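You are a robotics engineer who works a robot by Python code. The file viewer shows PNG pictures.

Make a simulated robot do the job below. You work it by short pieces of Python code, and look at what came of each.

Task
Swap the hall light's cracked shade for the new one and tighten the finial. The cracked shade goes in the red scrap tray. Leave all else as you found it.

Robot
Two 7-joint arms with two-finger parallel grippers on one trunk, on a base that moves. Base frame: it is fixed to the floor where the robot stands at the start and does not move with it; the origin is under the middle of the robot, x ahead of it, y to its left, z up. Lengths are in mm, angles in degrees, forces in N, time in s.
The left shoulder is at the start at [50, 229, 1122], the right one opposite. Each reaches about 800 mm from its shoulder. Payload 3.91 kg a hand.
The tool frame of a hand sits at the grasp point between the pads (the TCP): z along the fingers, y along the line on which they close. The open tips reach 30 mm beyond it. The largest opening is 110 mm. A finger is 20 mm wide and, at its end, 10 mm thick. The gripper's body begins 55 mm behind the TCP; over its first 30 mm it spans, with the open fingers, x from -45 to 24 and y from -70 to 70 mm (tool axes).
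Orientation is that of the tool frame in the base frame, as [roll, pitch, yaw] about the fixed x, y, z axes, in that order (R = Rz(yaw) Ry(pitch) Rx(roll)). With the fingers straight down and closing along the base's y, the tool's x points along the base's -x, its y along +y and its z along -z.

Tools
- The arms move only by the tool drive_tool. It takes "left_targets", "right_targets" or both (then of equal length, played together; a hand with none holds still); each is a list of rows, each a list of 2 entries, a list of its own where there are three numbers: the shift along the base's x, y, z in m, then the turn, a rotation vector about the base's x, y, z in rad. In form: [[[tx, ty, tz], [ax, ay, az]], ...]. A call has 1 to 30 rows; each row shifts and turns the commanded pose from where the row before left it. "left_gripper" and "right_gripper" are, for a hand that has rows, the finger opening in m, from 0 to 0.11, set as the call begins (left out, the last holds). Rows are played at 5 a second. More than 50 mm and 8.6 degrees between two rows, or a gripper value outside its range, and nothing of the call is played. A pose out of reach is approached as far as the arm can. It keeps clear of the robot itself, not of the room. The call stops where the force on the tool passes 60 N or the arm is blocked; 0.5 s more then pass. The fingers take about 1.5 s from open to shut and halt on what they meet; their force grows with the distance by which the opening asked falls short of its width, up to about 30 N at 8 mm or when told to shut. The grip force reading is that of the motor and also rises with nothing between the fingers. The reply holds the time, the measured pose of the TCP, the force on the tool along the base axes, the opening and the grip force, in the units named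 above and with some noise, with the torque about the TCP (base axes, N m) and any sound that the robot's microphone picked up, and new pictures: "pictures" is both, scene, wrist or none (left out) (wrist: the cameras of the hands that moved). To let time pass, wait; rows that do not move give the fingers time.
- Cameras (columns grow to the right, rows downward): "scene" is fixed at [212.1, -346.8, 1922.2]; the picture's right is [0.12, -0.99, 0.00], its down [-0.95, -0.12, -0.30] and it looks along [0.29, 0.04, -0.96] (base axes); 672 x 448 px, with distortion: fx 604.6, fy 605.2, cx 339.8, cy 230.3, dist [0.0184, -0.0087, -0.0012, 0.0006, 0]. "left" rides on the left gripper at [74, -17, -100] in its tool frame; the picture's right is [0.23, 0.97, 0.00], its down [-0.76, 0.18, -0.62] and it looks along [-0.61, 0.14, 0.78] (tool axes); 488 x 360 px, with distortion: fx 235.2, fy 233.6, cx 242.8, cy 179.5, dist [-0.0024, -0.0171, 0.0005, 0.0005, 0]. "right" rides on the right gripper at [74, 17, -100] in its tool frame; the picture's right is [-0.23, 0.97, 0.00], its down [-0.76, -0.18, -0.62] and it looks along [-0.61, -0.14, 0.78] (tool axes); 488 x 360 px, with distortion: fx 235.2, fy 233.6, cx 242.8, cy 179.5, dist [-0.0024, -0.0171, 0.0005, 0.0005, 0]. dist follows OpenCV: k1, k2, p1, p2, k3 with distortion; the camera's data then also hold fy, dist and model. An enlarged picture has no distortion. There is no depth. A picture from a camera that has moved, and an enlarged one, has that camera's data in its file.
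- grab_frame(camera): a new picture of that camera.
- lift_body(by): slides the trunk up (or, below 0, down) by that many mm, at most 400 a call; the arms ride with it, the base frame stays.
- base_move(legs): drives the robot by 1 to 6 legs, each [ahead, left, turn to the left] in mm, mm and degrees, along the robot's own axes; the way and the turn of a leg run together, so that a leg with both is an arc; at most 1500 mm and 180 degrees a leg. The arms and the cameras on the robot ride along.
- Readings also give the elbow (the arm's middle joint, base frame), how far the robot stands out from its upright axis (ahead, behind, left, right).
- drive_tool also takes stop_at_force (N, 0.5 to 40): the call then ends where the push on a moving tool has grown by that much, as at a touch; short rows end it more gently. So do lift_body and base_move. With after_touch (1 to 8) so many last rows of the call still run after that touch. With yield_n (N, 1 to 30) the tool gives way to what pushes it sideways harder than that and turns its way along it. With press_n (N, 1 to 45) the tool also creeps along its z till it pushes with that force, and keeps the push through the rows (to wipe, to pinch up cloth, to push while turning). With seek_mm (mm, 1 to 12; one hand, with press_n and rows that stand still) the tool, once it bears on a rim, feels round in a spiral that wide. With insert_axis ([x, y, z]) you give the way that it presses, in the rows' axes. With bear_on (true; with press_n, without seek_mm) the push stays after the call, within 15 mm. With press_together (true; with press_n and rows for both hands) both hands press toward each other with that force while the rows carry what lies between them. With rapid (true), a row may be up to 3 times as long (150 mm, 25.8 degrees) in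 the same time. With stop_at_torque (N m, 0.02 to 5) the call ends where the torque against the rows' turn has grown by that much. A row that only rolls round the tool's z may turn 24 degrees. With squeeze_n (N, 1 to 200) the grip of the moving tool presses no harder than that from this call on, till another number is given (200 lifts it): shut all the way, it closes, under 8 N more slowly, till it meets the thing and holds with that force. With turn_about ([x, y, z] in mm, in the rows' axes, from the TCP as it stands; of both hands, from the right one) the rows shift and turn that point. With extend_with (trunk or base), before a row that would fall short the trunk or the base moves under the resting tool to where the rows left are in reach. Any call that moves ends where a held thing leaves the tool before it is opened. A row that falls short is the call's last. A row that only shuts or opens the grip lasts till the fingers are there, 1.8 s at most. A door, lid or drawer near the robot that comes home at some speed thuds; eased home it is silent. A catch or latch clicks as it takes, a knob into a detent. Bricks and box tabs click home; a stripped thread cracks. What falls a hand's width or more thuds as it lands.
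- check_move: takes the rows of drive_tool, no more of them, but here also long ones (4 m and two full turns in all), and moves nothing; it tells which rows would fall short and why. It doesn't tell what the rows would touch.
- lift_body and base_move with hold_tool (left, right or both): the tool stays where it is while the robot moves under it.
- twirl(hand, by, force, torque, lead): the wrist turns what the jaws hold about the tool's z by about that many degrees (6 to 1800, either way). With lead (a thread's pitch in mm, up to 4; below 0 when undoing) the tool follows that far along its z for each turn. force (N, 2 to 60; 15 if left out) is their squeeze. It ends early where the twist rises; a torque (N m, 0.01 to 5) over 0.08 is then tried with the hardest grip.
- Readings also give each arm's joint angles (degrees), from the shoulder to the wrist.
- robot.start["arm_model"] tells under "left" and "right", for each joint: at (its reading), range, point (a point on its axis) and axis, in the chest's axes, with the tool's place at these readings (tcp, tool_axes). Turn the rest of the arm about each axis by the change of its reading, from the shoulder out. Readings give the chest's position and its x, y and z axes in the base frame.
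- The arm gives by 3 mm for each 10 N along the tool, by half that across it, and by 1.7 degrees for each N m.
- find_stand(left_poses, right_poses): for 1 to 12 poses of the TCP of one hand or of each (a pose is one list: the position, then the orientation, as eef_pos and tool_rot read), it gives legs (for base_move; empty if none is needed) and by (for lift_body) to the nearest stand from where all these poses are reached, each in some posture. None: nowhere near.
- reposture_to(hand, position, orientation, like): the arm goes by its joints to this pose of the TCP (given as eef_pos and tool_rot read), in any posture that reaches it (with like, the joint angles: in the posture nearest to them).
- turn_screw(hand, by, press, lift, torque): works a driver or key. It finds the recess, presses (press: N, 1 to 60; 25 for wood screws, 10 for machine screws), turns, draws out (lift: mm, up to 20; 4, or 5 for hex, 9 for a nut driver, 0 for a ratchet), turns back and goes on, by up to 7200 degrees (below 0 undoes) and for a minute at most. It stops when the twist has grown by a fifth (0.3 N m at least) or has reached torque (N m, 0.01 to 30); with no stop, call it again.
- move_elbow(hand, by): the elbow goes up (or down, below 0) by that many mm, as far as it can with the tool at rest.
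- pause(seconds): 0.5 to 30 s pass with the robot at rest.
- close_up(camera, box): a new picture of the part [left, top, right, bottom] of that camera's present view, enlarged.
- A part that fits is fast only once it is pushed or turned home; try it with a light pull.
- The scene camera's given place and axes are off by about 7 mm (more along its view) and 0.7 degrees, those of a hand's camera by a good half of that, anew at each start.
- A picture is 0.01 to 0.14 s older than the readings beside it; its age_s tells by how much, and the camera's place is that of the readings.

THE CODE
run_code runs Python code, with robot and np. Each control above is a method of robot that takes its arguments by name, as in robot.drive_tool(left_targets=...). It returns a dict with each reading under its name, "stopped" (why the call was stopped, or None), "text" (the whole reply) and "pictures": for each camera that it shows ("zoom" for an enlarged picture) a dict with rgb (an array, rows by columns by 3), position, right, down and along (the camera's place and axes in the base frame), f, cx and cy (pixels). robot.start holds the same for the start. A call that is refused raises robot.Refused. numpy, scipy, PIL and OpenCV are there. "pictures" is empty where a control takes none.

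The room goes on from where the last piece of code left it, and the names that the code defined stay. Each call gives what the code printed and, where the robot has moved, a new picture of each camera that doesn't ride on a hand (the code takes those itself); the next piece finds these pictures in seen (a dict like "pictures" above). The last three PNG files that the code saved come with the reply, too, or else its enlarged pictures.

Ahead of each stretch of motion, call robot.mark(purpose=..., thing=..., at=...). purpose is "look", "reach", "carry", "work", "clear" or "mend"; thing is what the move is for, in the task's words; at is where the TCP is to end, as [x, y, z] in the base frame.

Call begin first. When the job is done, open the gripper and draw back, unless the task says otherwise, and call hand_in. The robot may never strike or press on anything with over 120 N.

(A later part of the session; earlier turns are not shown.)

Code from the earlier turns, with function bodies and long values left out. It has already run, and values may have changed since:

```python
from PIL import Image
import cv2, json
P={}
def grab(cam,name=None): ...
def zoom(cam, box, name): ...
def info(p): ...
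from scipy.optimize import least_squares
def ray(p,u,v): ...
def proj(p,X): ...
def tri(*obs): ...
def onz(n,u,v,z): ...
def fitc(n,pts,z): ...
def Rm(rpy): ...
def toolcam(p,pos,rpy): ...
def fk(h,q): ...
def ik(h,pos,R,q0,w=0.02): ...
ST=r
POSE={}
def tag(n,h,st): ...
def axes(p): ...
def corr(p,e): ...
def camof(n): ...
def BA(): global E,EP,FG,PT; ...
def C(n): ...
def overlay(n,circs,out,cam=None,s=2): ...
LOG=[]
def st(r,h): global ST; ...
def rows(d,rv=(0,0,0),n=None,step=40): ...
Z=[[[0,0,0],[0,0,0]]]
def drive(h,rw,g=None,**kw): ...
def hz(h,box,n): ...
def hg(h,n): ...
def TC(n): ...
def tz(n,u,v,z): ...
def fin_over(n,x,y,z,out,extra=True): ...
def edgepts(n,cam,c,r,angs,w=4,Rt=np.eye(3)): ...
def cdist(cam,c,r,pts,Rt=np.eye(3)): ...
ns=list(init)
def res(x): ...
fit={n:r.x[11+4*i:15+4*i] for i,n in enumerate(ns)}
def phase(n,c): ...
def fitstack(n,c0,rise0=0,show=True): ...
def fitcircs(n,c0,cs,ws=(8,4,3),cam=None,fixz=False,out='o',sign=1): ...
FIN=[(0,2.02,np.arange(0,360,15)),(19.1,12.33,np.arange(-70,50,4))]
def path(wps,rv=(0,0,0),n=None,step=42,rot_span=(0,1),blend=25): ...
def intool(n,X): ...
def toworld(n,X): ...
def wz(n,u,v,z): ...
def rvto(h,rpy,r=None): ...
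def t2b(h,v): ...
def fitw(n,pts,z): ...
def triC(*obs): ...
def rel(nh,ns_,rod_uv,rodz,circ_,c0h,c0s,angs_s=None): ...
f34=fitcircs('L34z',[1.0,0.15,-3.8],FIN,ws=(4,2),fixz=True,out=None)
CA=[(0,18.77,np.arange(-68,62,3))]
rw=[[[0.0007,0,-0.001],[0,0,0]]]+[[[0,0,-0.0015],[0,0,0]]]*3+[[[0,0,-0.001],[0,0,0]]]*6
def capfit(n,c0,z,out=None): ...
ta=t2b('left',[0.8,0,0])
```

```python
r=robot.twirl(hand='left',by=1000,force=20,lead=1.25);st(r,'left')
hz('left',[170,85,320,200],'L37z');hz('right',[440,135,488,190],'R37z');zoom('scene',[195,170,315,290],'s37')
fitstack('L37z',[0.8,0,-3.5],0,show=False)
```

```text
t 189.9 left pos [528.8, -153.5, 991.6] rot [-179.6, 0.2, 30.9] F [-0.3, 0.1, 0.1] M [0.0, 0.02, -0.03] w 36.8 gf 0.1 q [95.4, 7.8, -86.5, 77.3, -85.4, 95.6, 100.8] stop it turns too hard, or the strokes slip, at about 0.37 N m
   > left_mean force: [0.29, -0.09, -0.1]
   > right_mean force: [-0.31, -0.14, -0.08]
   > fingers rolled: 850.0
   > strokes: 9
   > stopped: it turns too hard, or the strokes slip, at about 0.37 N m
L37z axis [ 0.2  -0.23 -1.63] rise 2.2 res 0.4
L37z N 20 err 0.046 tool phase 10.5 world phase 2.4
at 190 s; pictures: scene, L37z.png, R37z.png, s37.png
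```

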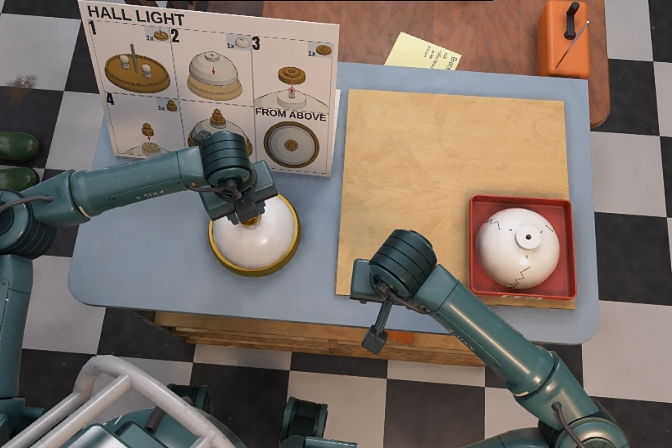

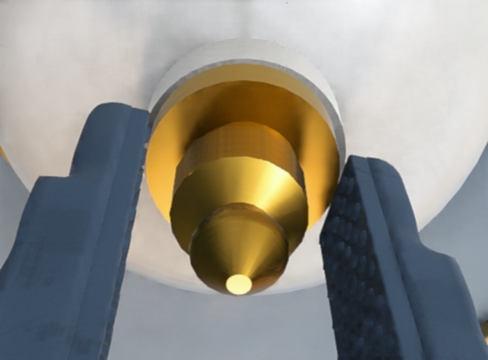

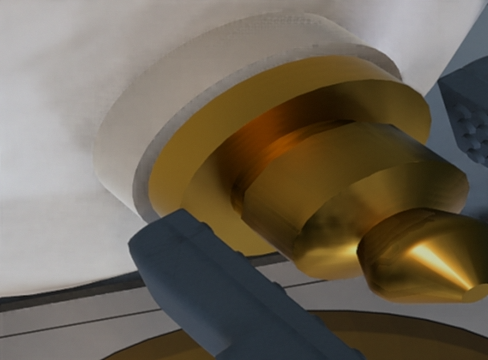

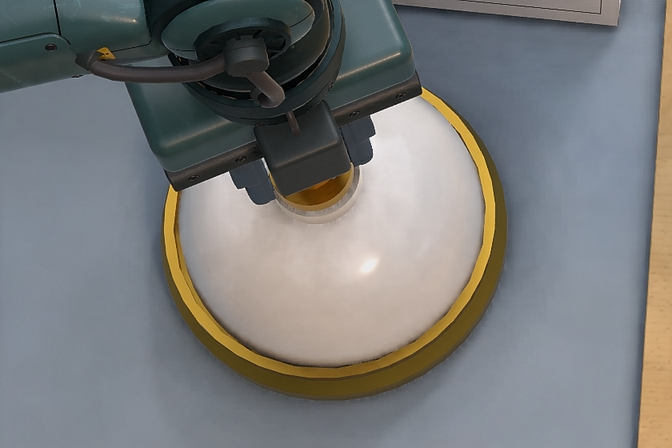

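```python
zc=31.0
cc=capfit('L37z',[0.3,0.3],zc,None)
cc=fitcircs('L37z',cc,[(0,18.77,np.arange(-110,90,3))],ws=(3,2),out=None)
ff=fitcircs('L37z',tz('L37z',239,284.5,-4),FIN,ws=(4,2),out=None)
print('tip over cap',cc[2]-ff[2])
cam=C('R37z');cw=np.array([527.3,-154.4,960.3])
o,d=ray(cam,305,168);cw=o+d*(960.3-o[2])/d[2]
cw=fitcircs('R34z',cw,[(0,18.77,np.arange(130,330,4))],ws=(8,4,2),cam=C('R34z'),fixz=True,out=None)
cw=fitcircs('R37z',cw+P['R37z']['position']-P['R34z']['position'],[(0,18.77,np.arange(130,280,4))],ws=(6,4,2),cam=cam,fixz=True,out=None)
R=Rm(POSE['L37z'][2])
s=least_squares(lambda x:np.r_[proj(TC('L37z'),cc+R.T@x)[0]-proj(TC('L37z'),ff)[0],proj(cam,cw+x)[0]-[476,294]],[0,0,35]);print(s.x.round(2),s.fun.round(1))
overlay('R37z',[(*cw,18.77),(*(cw+s.x),2),(*(cw+s.x-[0,0,19.1]),12.33)],'o',cam=cam)
print(LOG[-1]['text'][-200:])
```

```text
L37z cap (np.int64(44), array([ 0.62,  0.54, 31.  ]))
L37z [ 0.67  0.46 30.85] res 0.18 [66]
L37z [ 0.08 -0.2  -3.65] res 0.23 [24, 30]
tip over cap 34.50124491058283
R34z [ 527.88 -156.3   960.3 ] res 0.39 [47]
R37z [ 527.37 -155.72  960.3 ] res 0.3 [37]
[-0.21  0.34 35.09] [ 0.8 -0.   0.4 -0.5]
ition: [49.4, -132.0, 1122.4]
chest axes: [[1.0, -0.0015, 0.0], [0.0015, 1.0, 0.0], [0.0, 0.0, 1.0]]
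fingers rolled: 850.0
strokes: 9
stopped: it turns too hard, or the strokes slip, at about 0.37 N m
at 190 s; pictures: o.png
```

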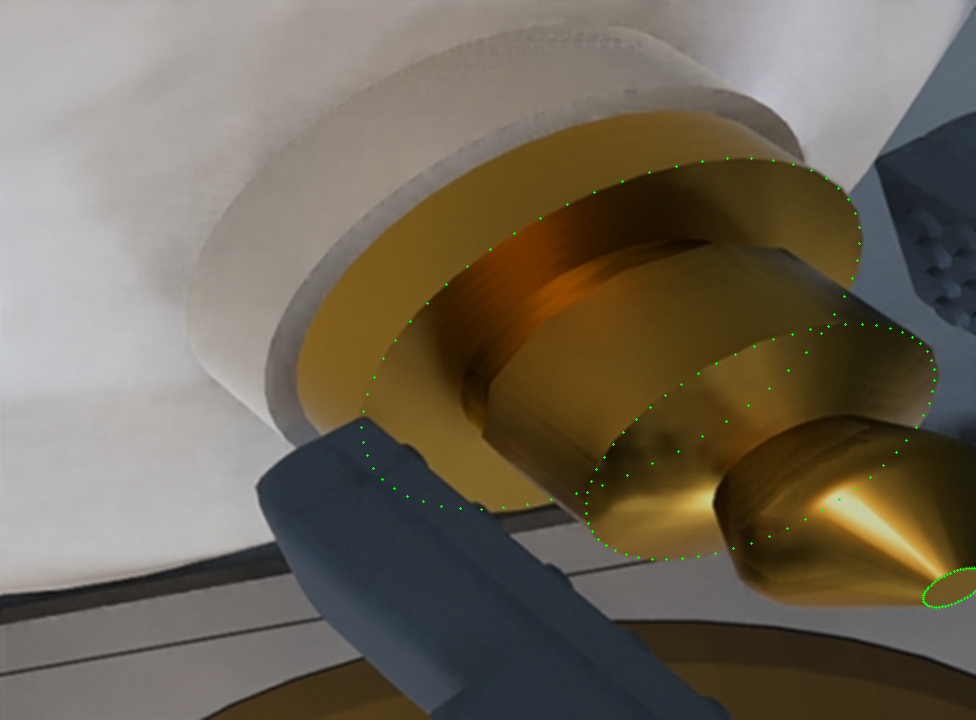

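```python
robot.mark(purpose='work',thing='finial',at=[528,-153.5,992])
drive('left',Z,g=0,squeeze_n=200)
drive('left',[[[0,0,0],[0,0,np.radians(-3)]]]*8,stop_at_torque=0.36)
hz('left',[170,85,320,200],'L38z');zoom('scene',[195,170,315,290],'s38')
ff2=fitcircs('L38z',ff,FIN,ws=(5,2),out=None);phase('L37z',ff+[0,0,19.1]);phase('L38z',ff2+[0,0,19.1])
```

```text
t 190.5 left pos [528.8, -153.6, 991.6] rot [-179.6, 0.2, 30.9] F [0.1, 0.0, 0.0] M [0.0, 0.04, -0.02] w 23.5 gf 30.1 q [95.4, 7.8, -86.5, 77.3, -85.4, 95.6, 100.8] stop None
   > left_mean force: [-0.1, -0.18, 0.09]
   > right_mean force: [-0.23, -0.2, 0.24]
   > left joints allow a turn about the tool's z of: [270.0, -70.0]
t 192.9 left pos [529.1, -153.9, 991.6] rot [-179.5, 0.0, 7.3] F [-0.9, -1.6, 0.6] M [-0.03, 0.02, 0.18] w 23.8 gf 30.0 q [95.2, 7.7, -86.1, 77.4, -86.1, 96.0, 77.5] stop None
   > left joints allow a turn about the tool's z of: [240.0, -90.0]
L38z [-0.28 -0.25 -3.45] res 0.2 [24, 29]
L37z N 20 err 0.045 tool phase 10.5 world phase 2.4
L38z N 20 err 0.035 tool phase 6.0 world phase 1.3
at 193 s; pictures: scene, L38z.png, s38.png
```

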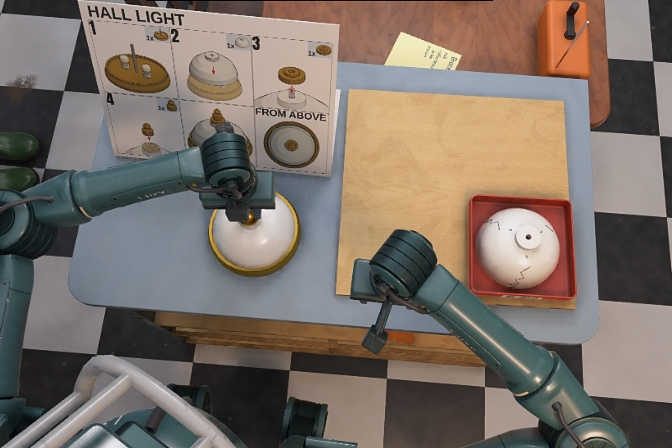

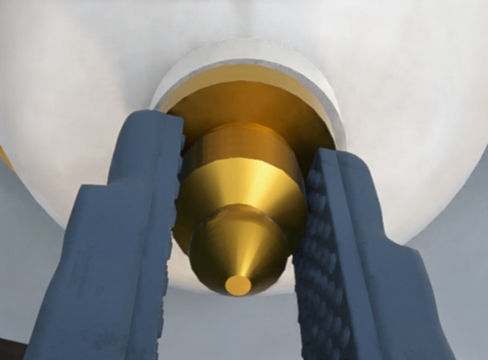

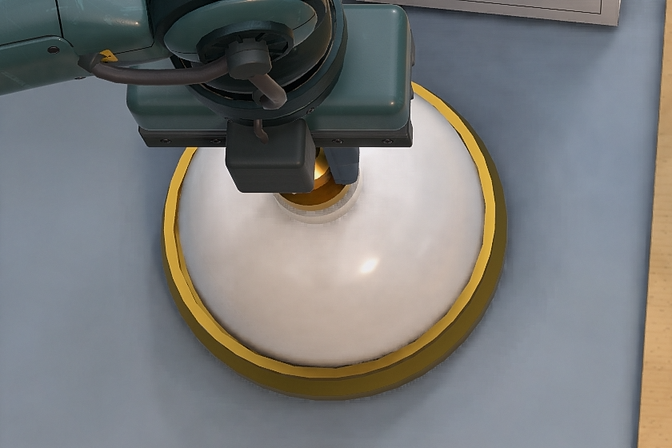

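```python
def phase2(n,c,Ns=(8,10,12,14,16,20)):
    cam=TC(n);pts=edgepts(n,cam,c,12.2,np.arange(-62,42,1),w=3.5)
    X=np.array([tz(n,u,v,c[2]) for u,v in pts])-c;a=np.arctan2(X[:,1],X[:,0]);rr=np.hypot(X[:,0],X[:,1]);best=[]
    for N in Ns:
        for ph in np.arange(0,360/N,.5):
            m=1/np.cos((a-np.radians(ph))%(2*np.pi/N)-np.pi/N)
            A=np.c_[m,np.cos(a),np.sin(a)];s=np.linalg.lstsq(A,rr,rcond=None)[0];best.append((np.mean(np.abs(A@s-rr)),N,ph))
    e,N,ph=min(best);yaw=POSE[n][2][2]
    print(n,len(pts),'N',N,'err',round(e,3),'tool phase',ph,'world phase',round((yaw-ph)%(360/N),1))
CS={**{n:fit[n][:3] for n in ns},'L6z':np.array([0.42,-0.21,-3.18]),'L7z':np.array([0.78,-0.32,-3.76]),'L8z':np.array([0.54,-0.2,-3.26]),'L34z':f34,'L37z':ff,'L38z':ff2}
for n,c in CS.items(): phase2(n,c+[0,0,31.7])
def unwrap(n,c):
    a=np.radians(np.arange(-75,55,.15));z=np.arange(37,14,-.15)
    A,Zz=np.meshgrid(a,z);uv=proj(TC(n),np.c_[c[0]+12.2*np.cos(A.ravel()),c[1]+12.2*np.sin(A.ravel()),c[2]+Zz.ravel()])
    im=cv2.remap(P[n]['rgb'],uv[:,0].reshape(A.shape).astype('f'),uv[:,1].reshape(A.shape).astype('f'),cv2.INTER_CUBIC)
    im=np.clip(im*1.5,0,255).astype('uint8');cv2.putText(im,n,(5,20),0,.6,(255,255,255),2);return im
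Image.fromarray(np.vstack([unwrap(n,CS[n]) for n in('L3z','L4z','L6z','L7z','L37z','L38z')])).save('cmp.png')
```

```text
L2z 97 N 16 err 0.093 tool phase 20.0 world phase 2.5
L3z 104 N 20 err 0.069 tool phase 2.0 world phase 16.1
L4z 102 N 20 err 0.123 tool phase 5.0 world phase 6.8
L5z 100 N 20 err 0.117 tool phase 6.0 world phase 0.8
L5y 94 N 20 err 0.052 tool phase 6.0 world phase 0.8
L6z 100 N 8 err 0.177 tool phase 25.5 world phase 17.2
L7z 102 N 20 err 0.121 tool phase 12.5 world phase 2.9
L8z 101 N 8 err 0.205 tool phase 6.0 world phase 41.8
L34z 103 N 12 err 0.026 tool phase 21.0 world phase 20.8
L37z 97 N 20 err 0.105 tool phase 2.5 world phase 10.4
L38z 81 N 14 err 0.21 tool phase 24.5 world phase 8.5
at 193 s; pictures: cmp.png
```

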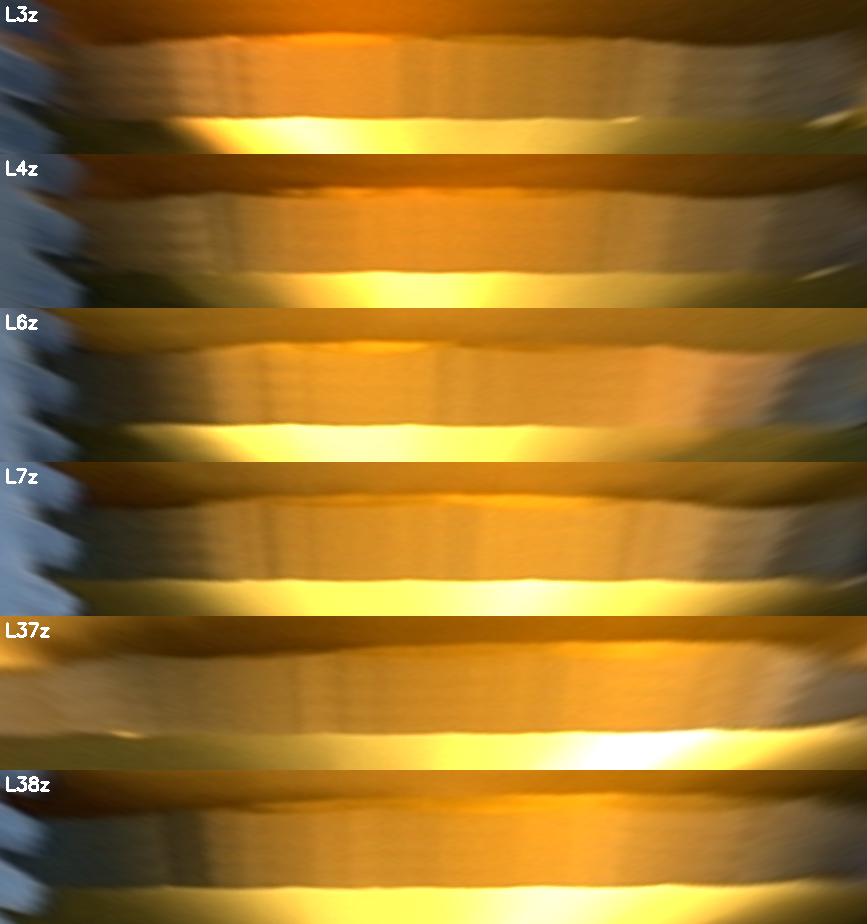

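```python
drive('left',[[[0,0,0],[0,0,np.radians(-3)]]]*11,stop_at_torque=0.22)
hz('left',[170,85,320,200],'L39z');zoom('scene',[195,170,315,290],'s39')
ff3=fitcircs('L39z',ff2,FIN,ws=(5,2),out=None);phase('L39z',ff3+[0,0,19.1])
def rimphase(n):
    cam=C(n);c=fitcircs(n,[527,-154,884],[(0,80.5,np.arange(110,250,2))],ws=(4,3),cam=cam,fixz=True,out=None)
    pts=edgepts(n,cam,c,80.5,np.arange(120,270,.5),w=3);X=np.array([ (lambda o,d:o+d*(884-o[2])/d[2])(*ray(cam,u,v)) for u,v in pts])-c
    a=np.arctan2(X[:,1],X[:,0]);rr=np.hypot(X[:,0],X[:,1]);best=[]
    for N in (24,28,32,36,40,48):
        for ph in np.arange(0,360/N,.25):
            m=1/np.cos((a-np.radians(ph))%(2*np.pi/N)-np.pi/N)
            A=np.c_[m,np.cos(a),np.sin(a),np.cos(2*a),np.sin(2*a)];s=np.linalg.lstsq(A,rr,rcond=None)[0];best.append((round(np.mean(np.abs(A@s-rr)),3),N,ph))
    print('  rim',min(best))
for n in('lamp','s34','s37','s38','s39'): rimphase(n)
```

```text
t 196.0 left pos [526.9, -153.7, 991.5] rot [-179.6, 0.3, -25.6] F [-1.1, -2.4, 0.6] M [-0.06, 0.0, 0.31] w 23.5 gf 30.0 q [94.8, 7.5, -85.6, 77.3, -86.5, 96.4, 44.7] stop None
   > left joints allow a turn about the tool's z of: [210.0, -130.0]
L39z [ 0.33 -0.38 -4.37] res 0.31 [22, 29]
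L39z N 20 err 0.039 tool phase 9.0 world phase 1.4
lamp [ 527.63 -153.55  884.  ] res 0.2 [70]
  rim (np.float64(0.027), 40, np.float64(2.25))
s34 [ 527.51 -152.97  884.  ] res 0.19 [70]
  rim (np.float64(0.026), 40, np.float64(3.0))
s37 [ 527.26 -152.69  884.  ] res 0.15 [70]
  rim (np.float64(0.027), 40, np.float64(2.75))
s38 [ 527.26 -152.68  884.  ] res 0.13 [70]
  rim (np.float64(0.028), 40, np.float64(2.75))
s39 [ 527.23 -152.62  884.  ] res 0.17 [70]
  rim (np.float64(0.024), 40, np.float64(2.75))
at 196 s; pictures: scene, L39z.png, s39.png
```

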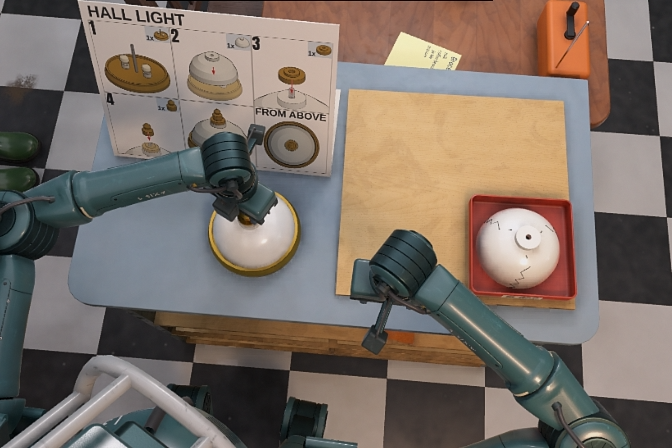

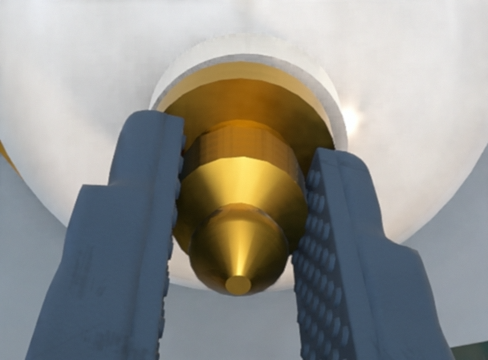

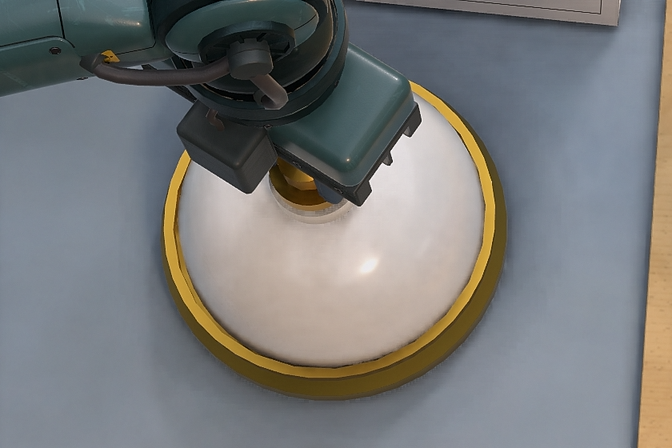

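```python
rw=path([[0,0,65],[-70,205,100]],blend=30,n=10)
print(robot.check_move(left_targets=rw)['text'])
robot.mark(purpose='clear',thing='finial',at=[457,51,1092])
drive('left',Z,g=56)
drive('left',rw)
zoom('scene',[195,170,315,290],'e1');hz('right',[355,50,488,195],'e2');zoom('scene',[455,180,595,310],'e3')
```

```text
every row is in reach
t 196.7 left pos [529.4, -152.5, 991.7] rot [-179.7, 0.4, -26.0] F [-0.7, 0.6, 0.5] M [-0.02, 0.03, -0.01] w 55.7 gf 0.0 q [94.8, 7.7, -85.6, 77.2, -86.5, 96.4, 43.9] stop None
   > left_mean force: [-0.57, -1.04, -0.19]
   > right_mean force: [-0.11, -0.14, 0.19]
   > left joints allow a turn about the tool's z of: [210.0, -130.0]
t 199.2 left pos [459.0, 51.2, 1088.8] rot [-179.7, 0.3, -26.0] F [0.4, 0.2, 0.4] M [0.01, -0.03, -0.02] w 55.7 gf 0.0 q [108.8, 45.3, -83.9, 106.8, -71.3, 104.8, 38.6] stop None
   > left joints allow a turn about the tool's z of: [210.0, -140.0]
at 199 s; pictures: scene, e1.png, e2.png, e3.png
```

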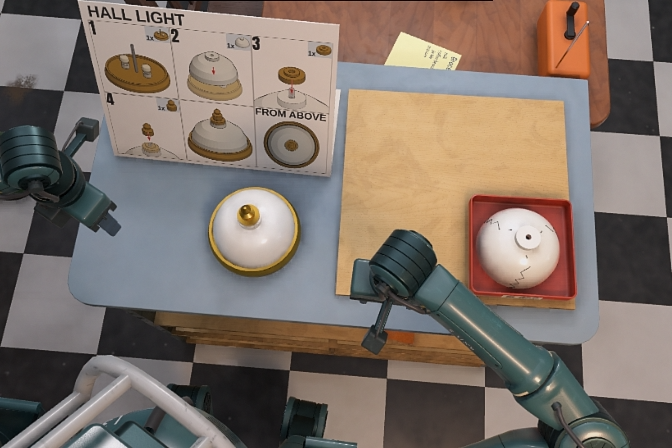

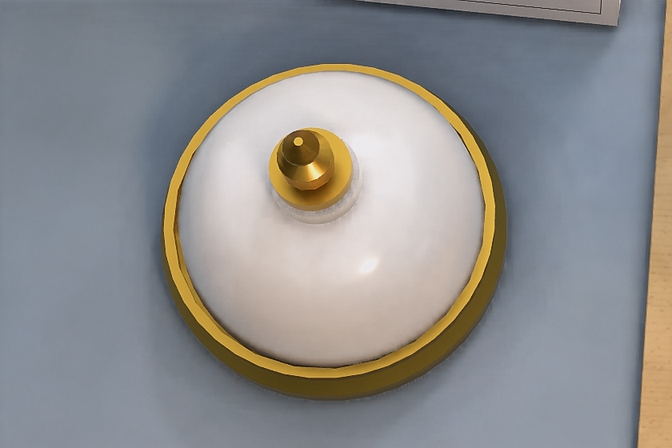

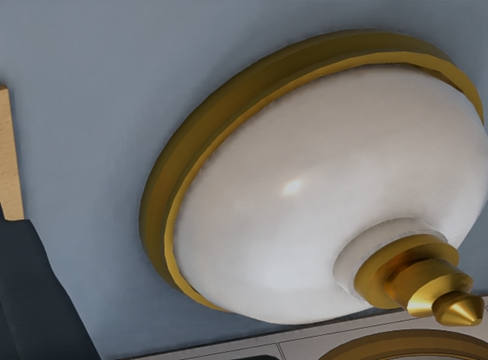

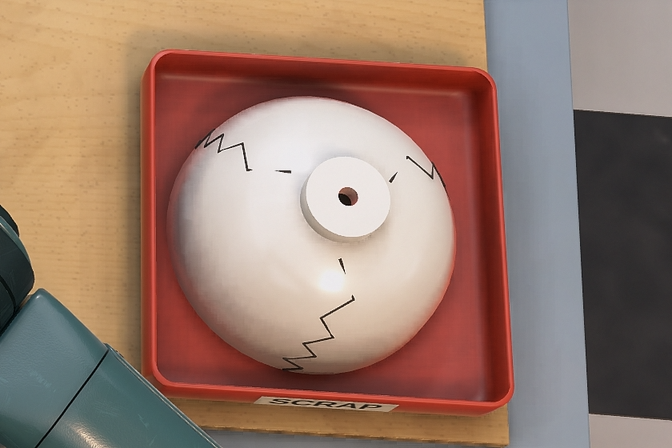

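Request:
hand_in()

```text
Handed in.
```

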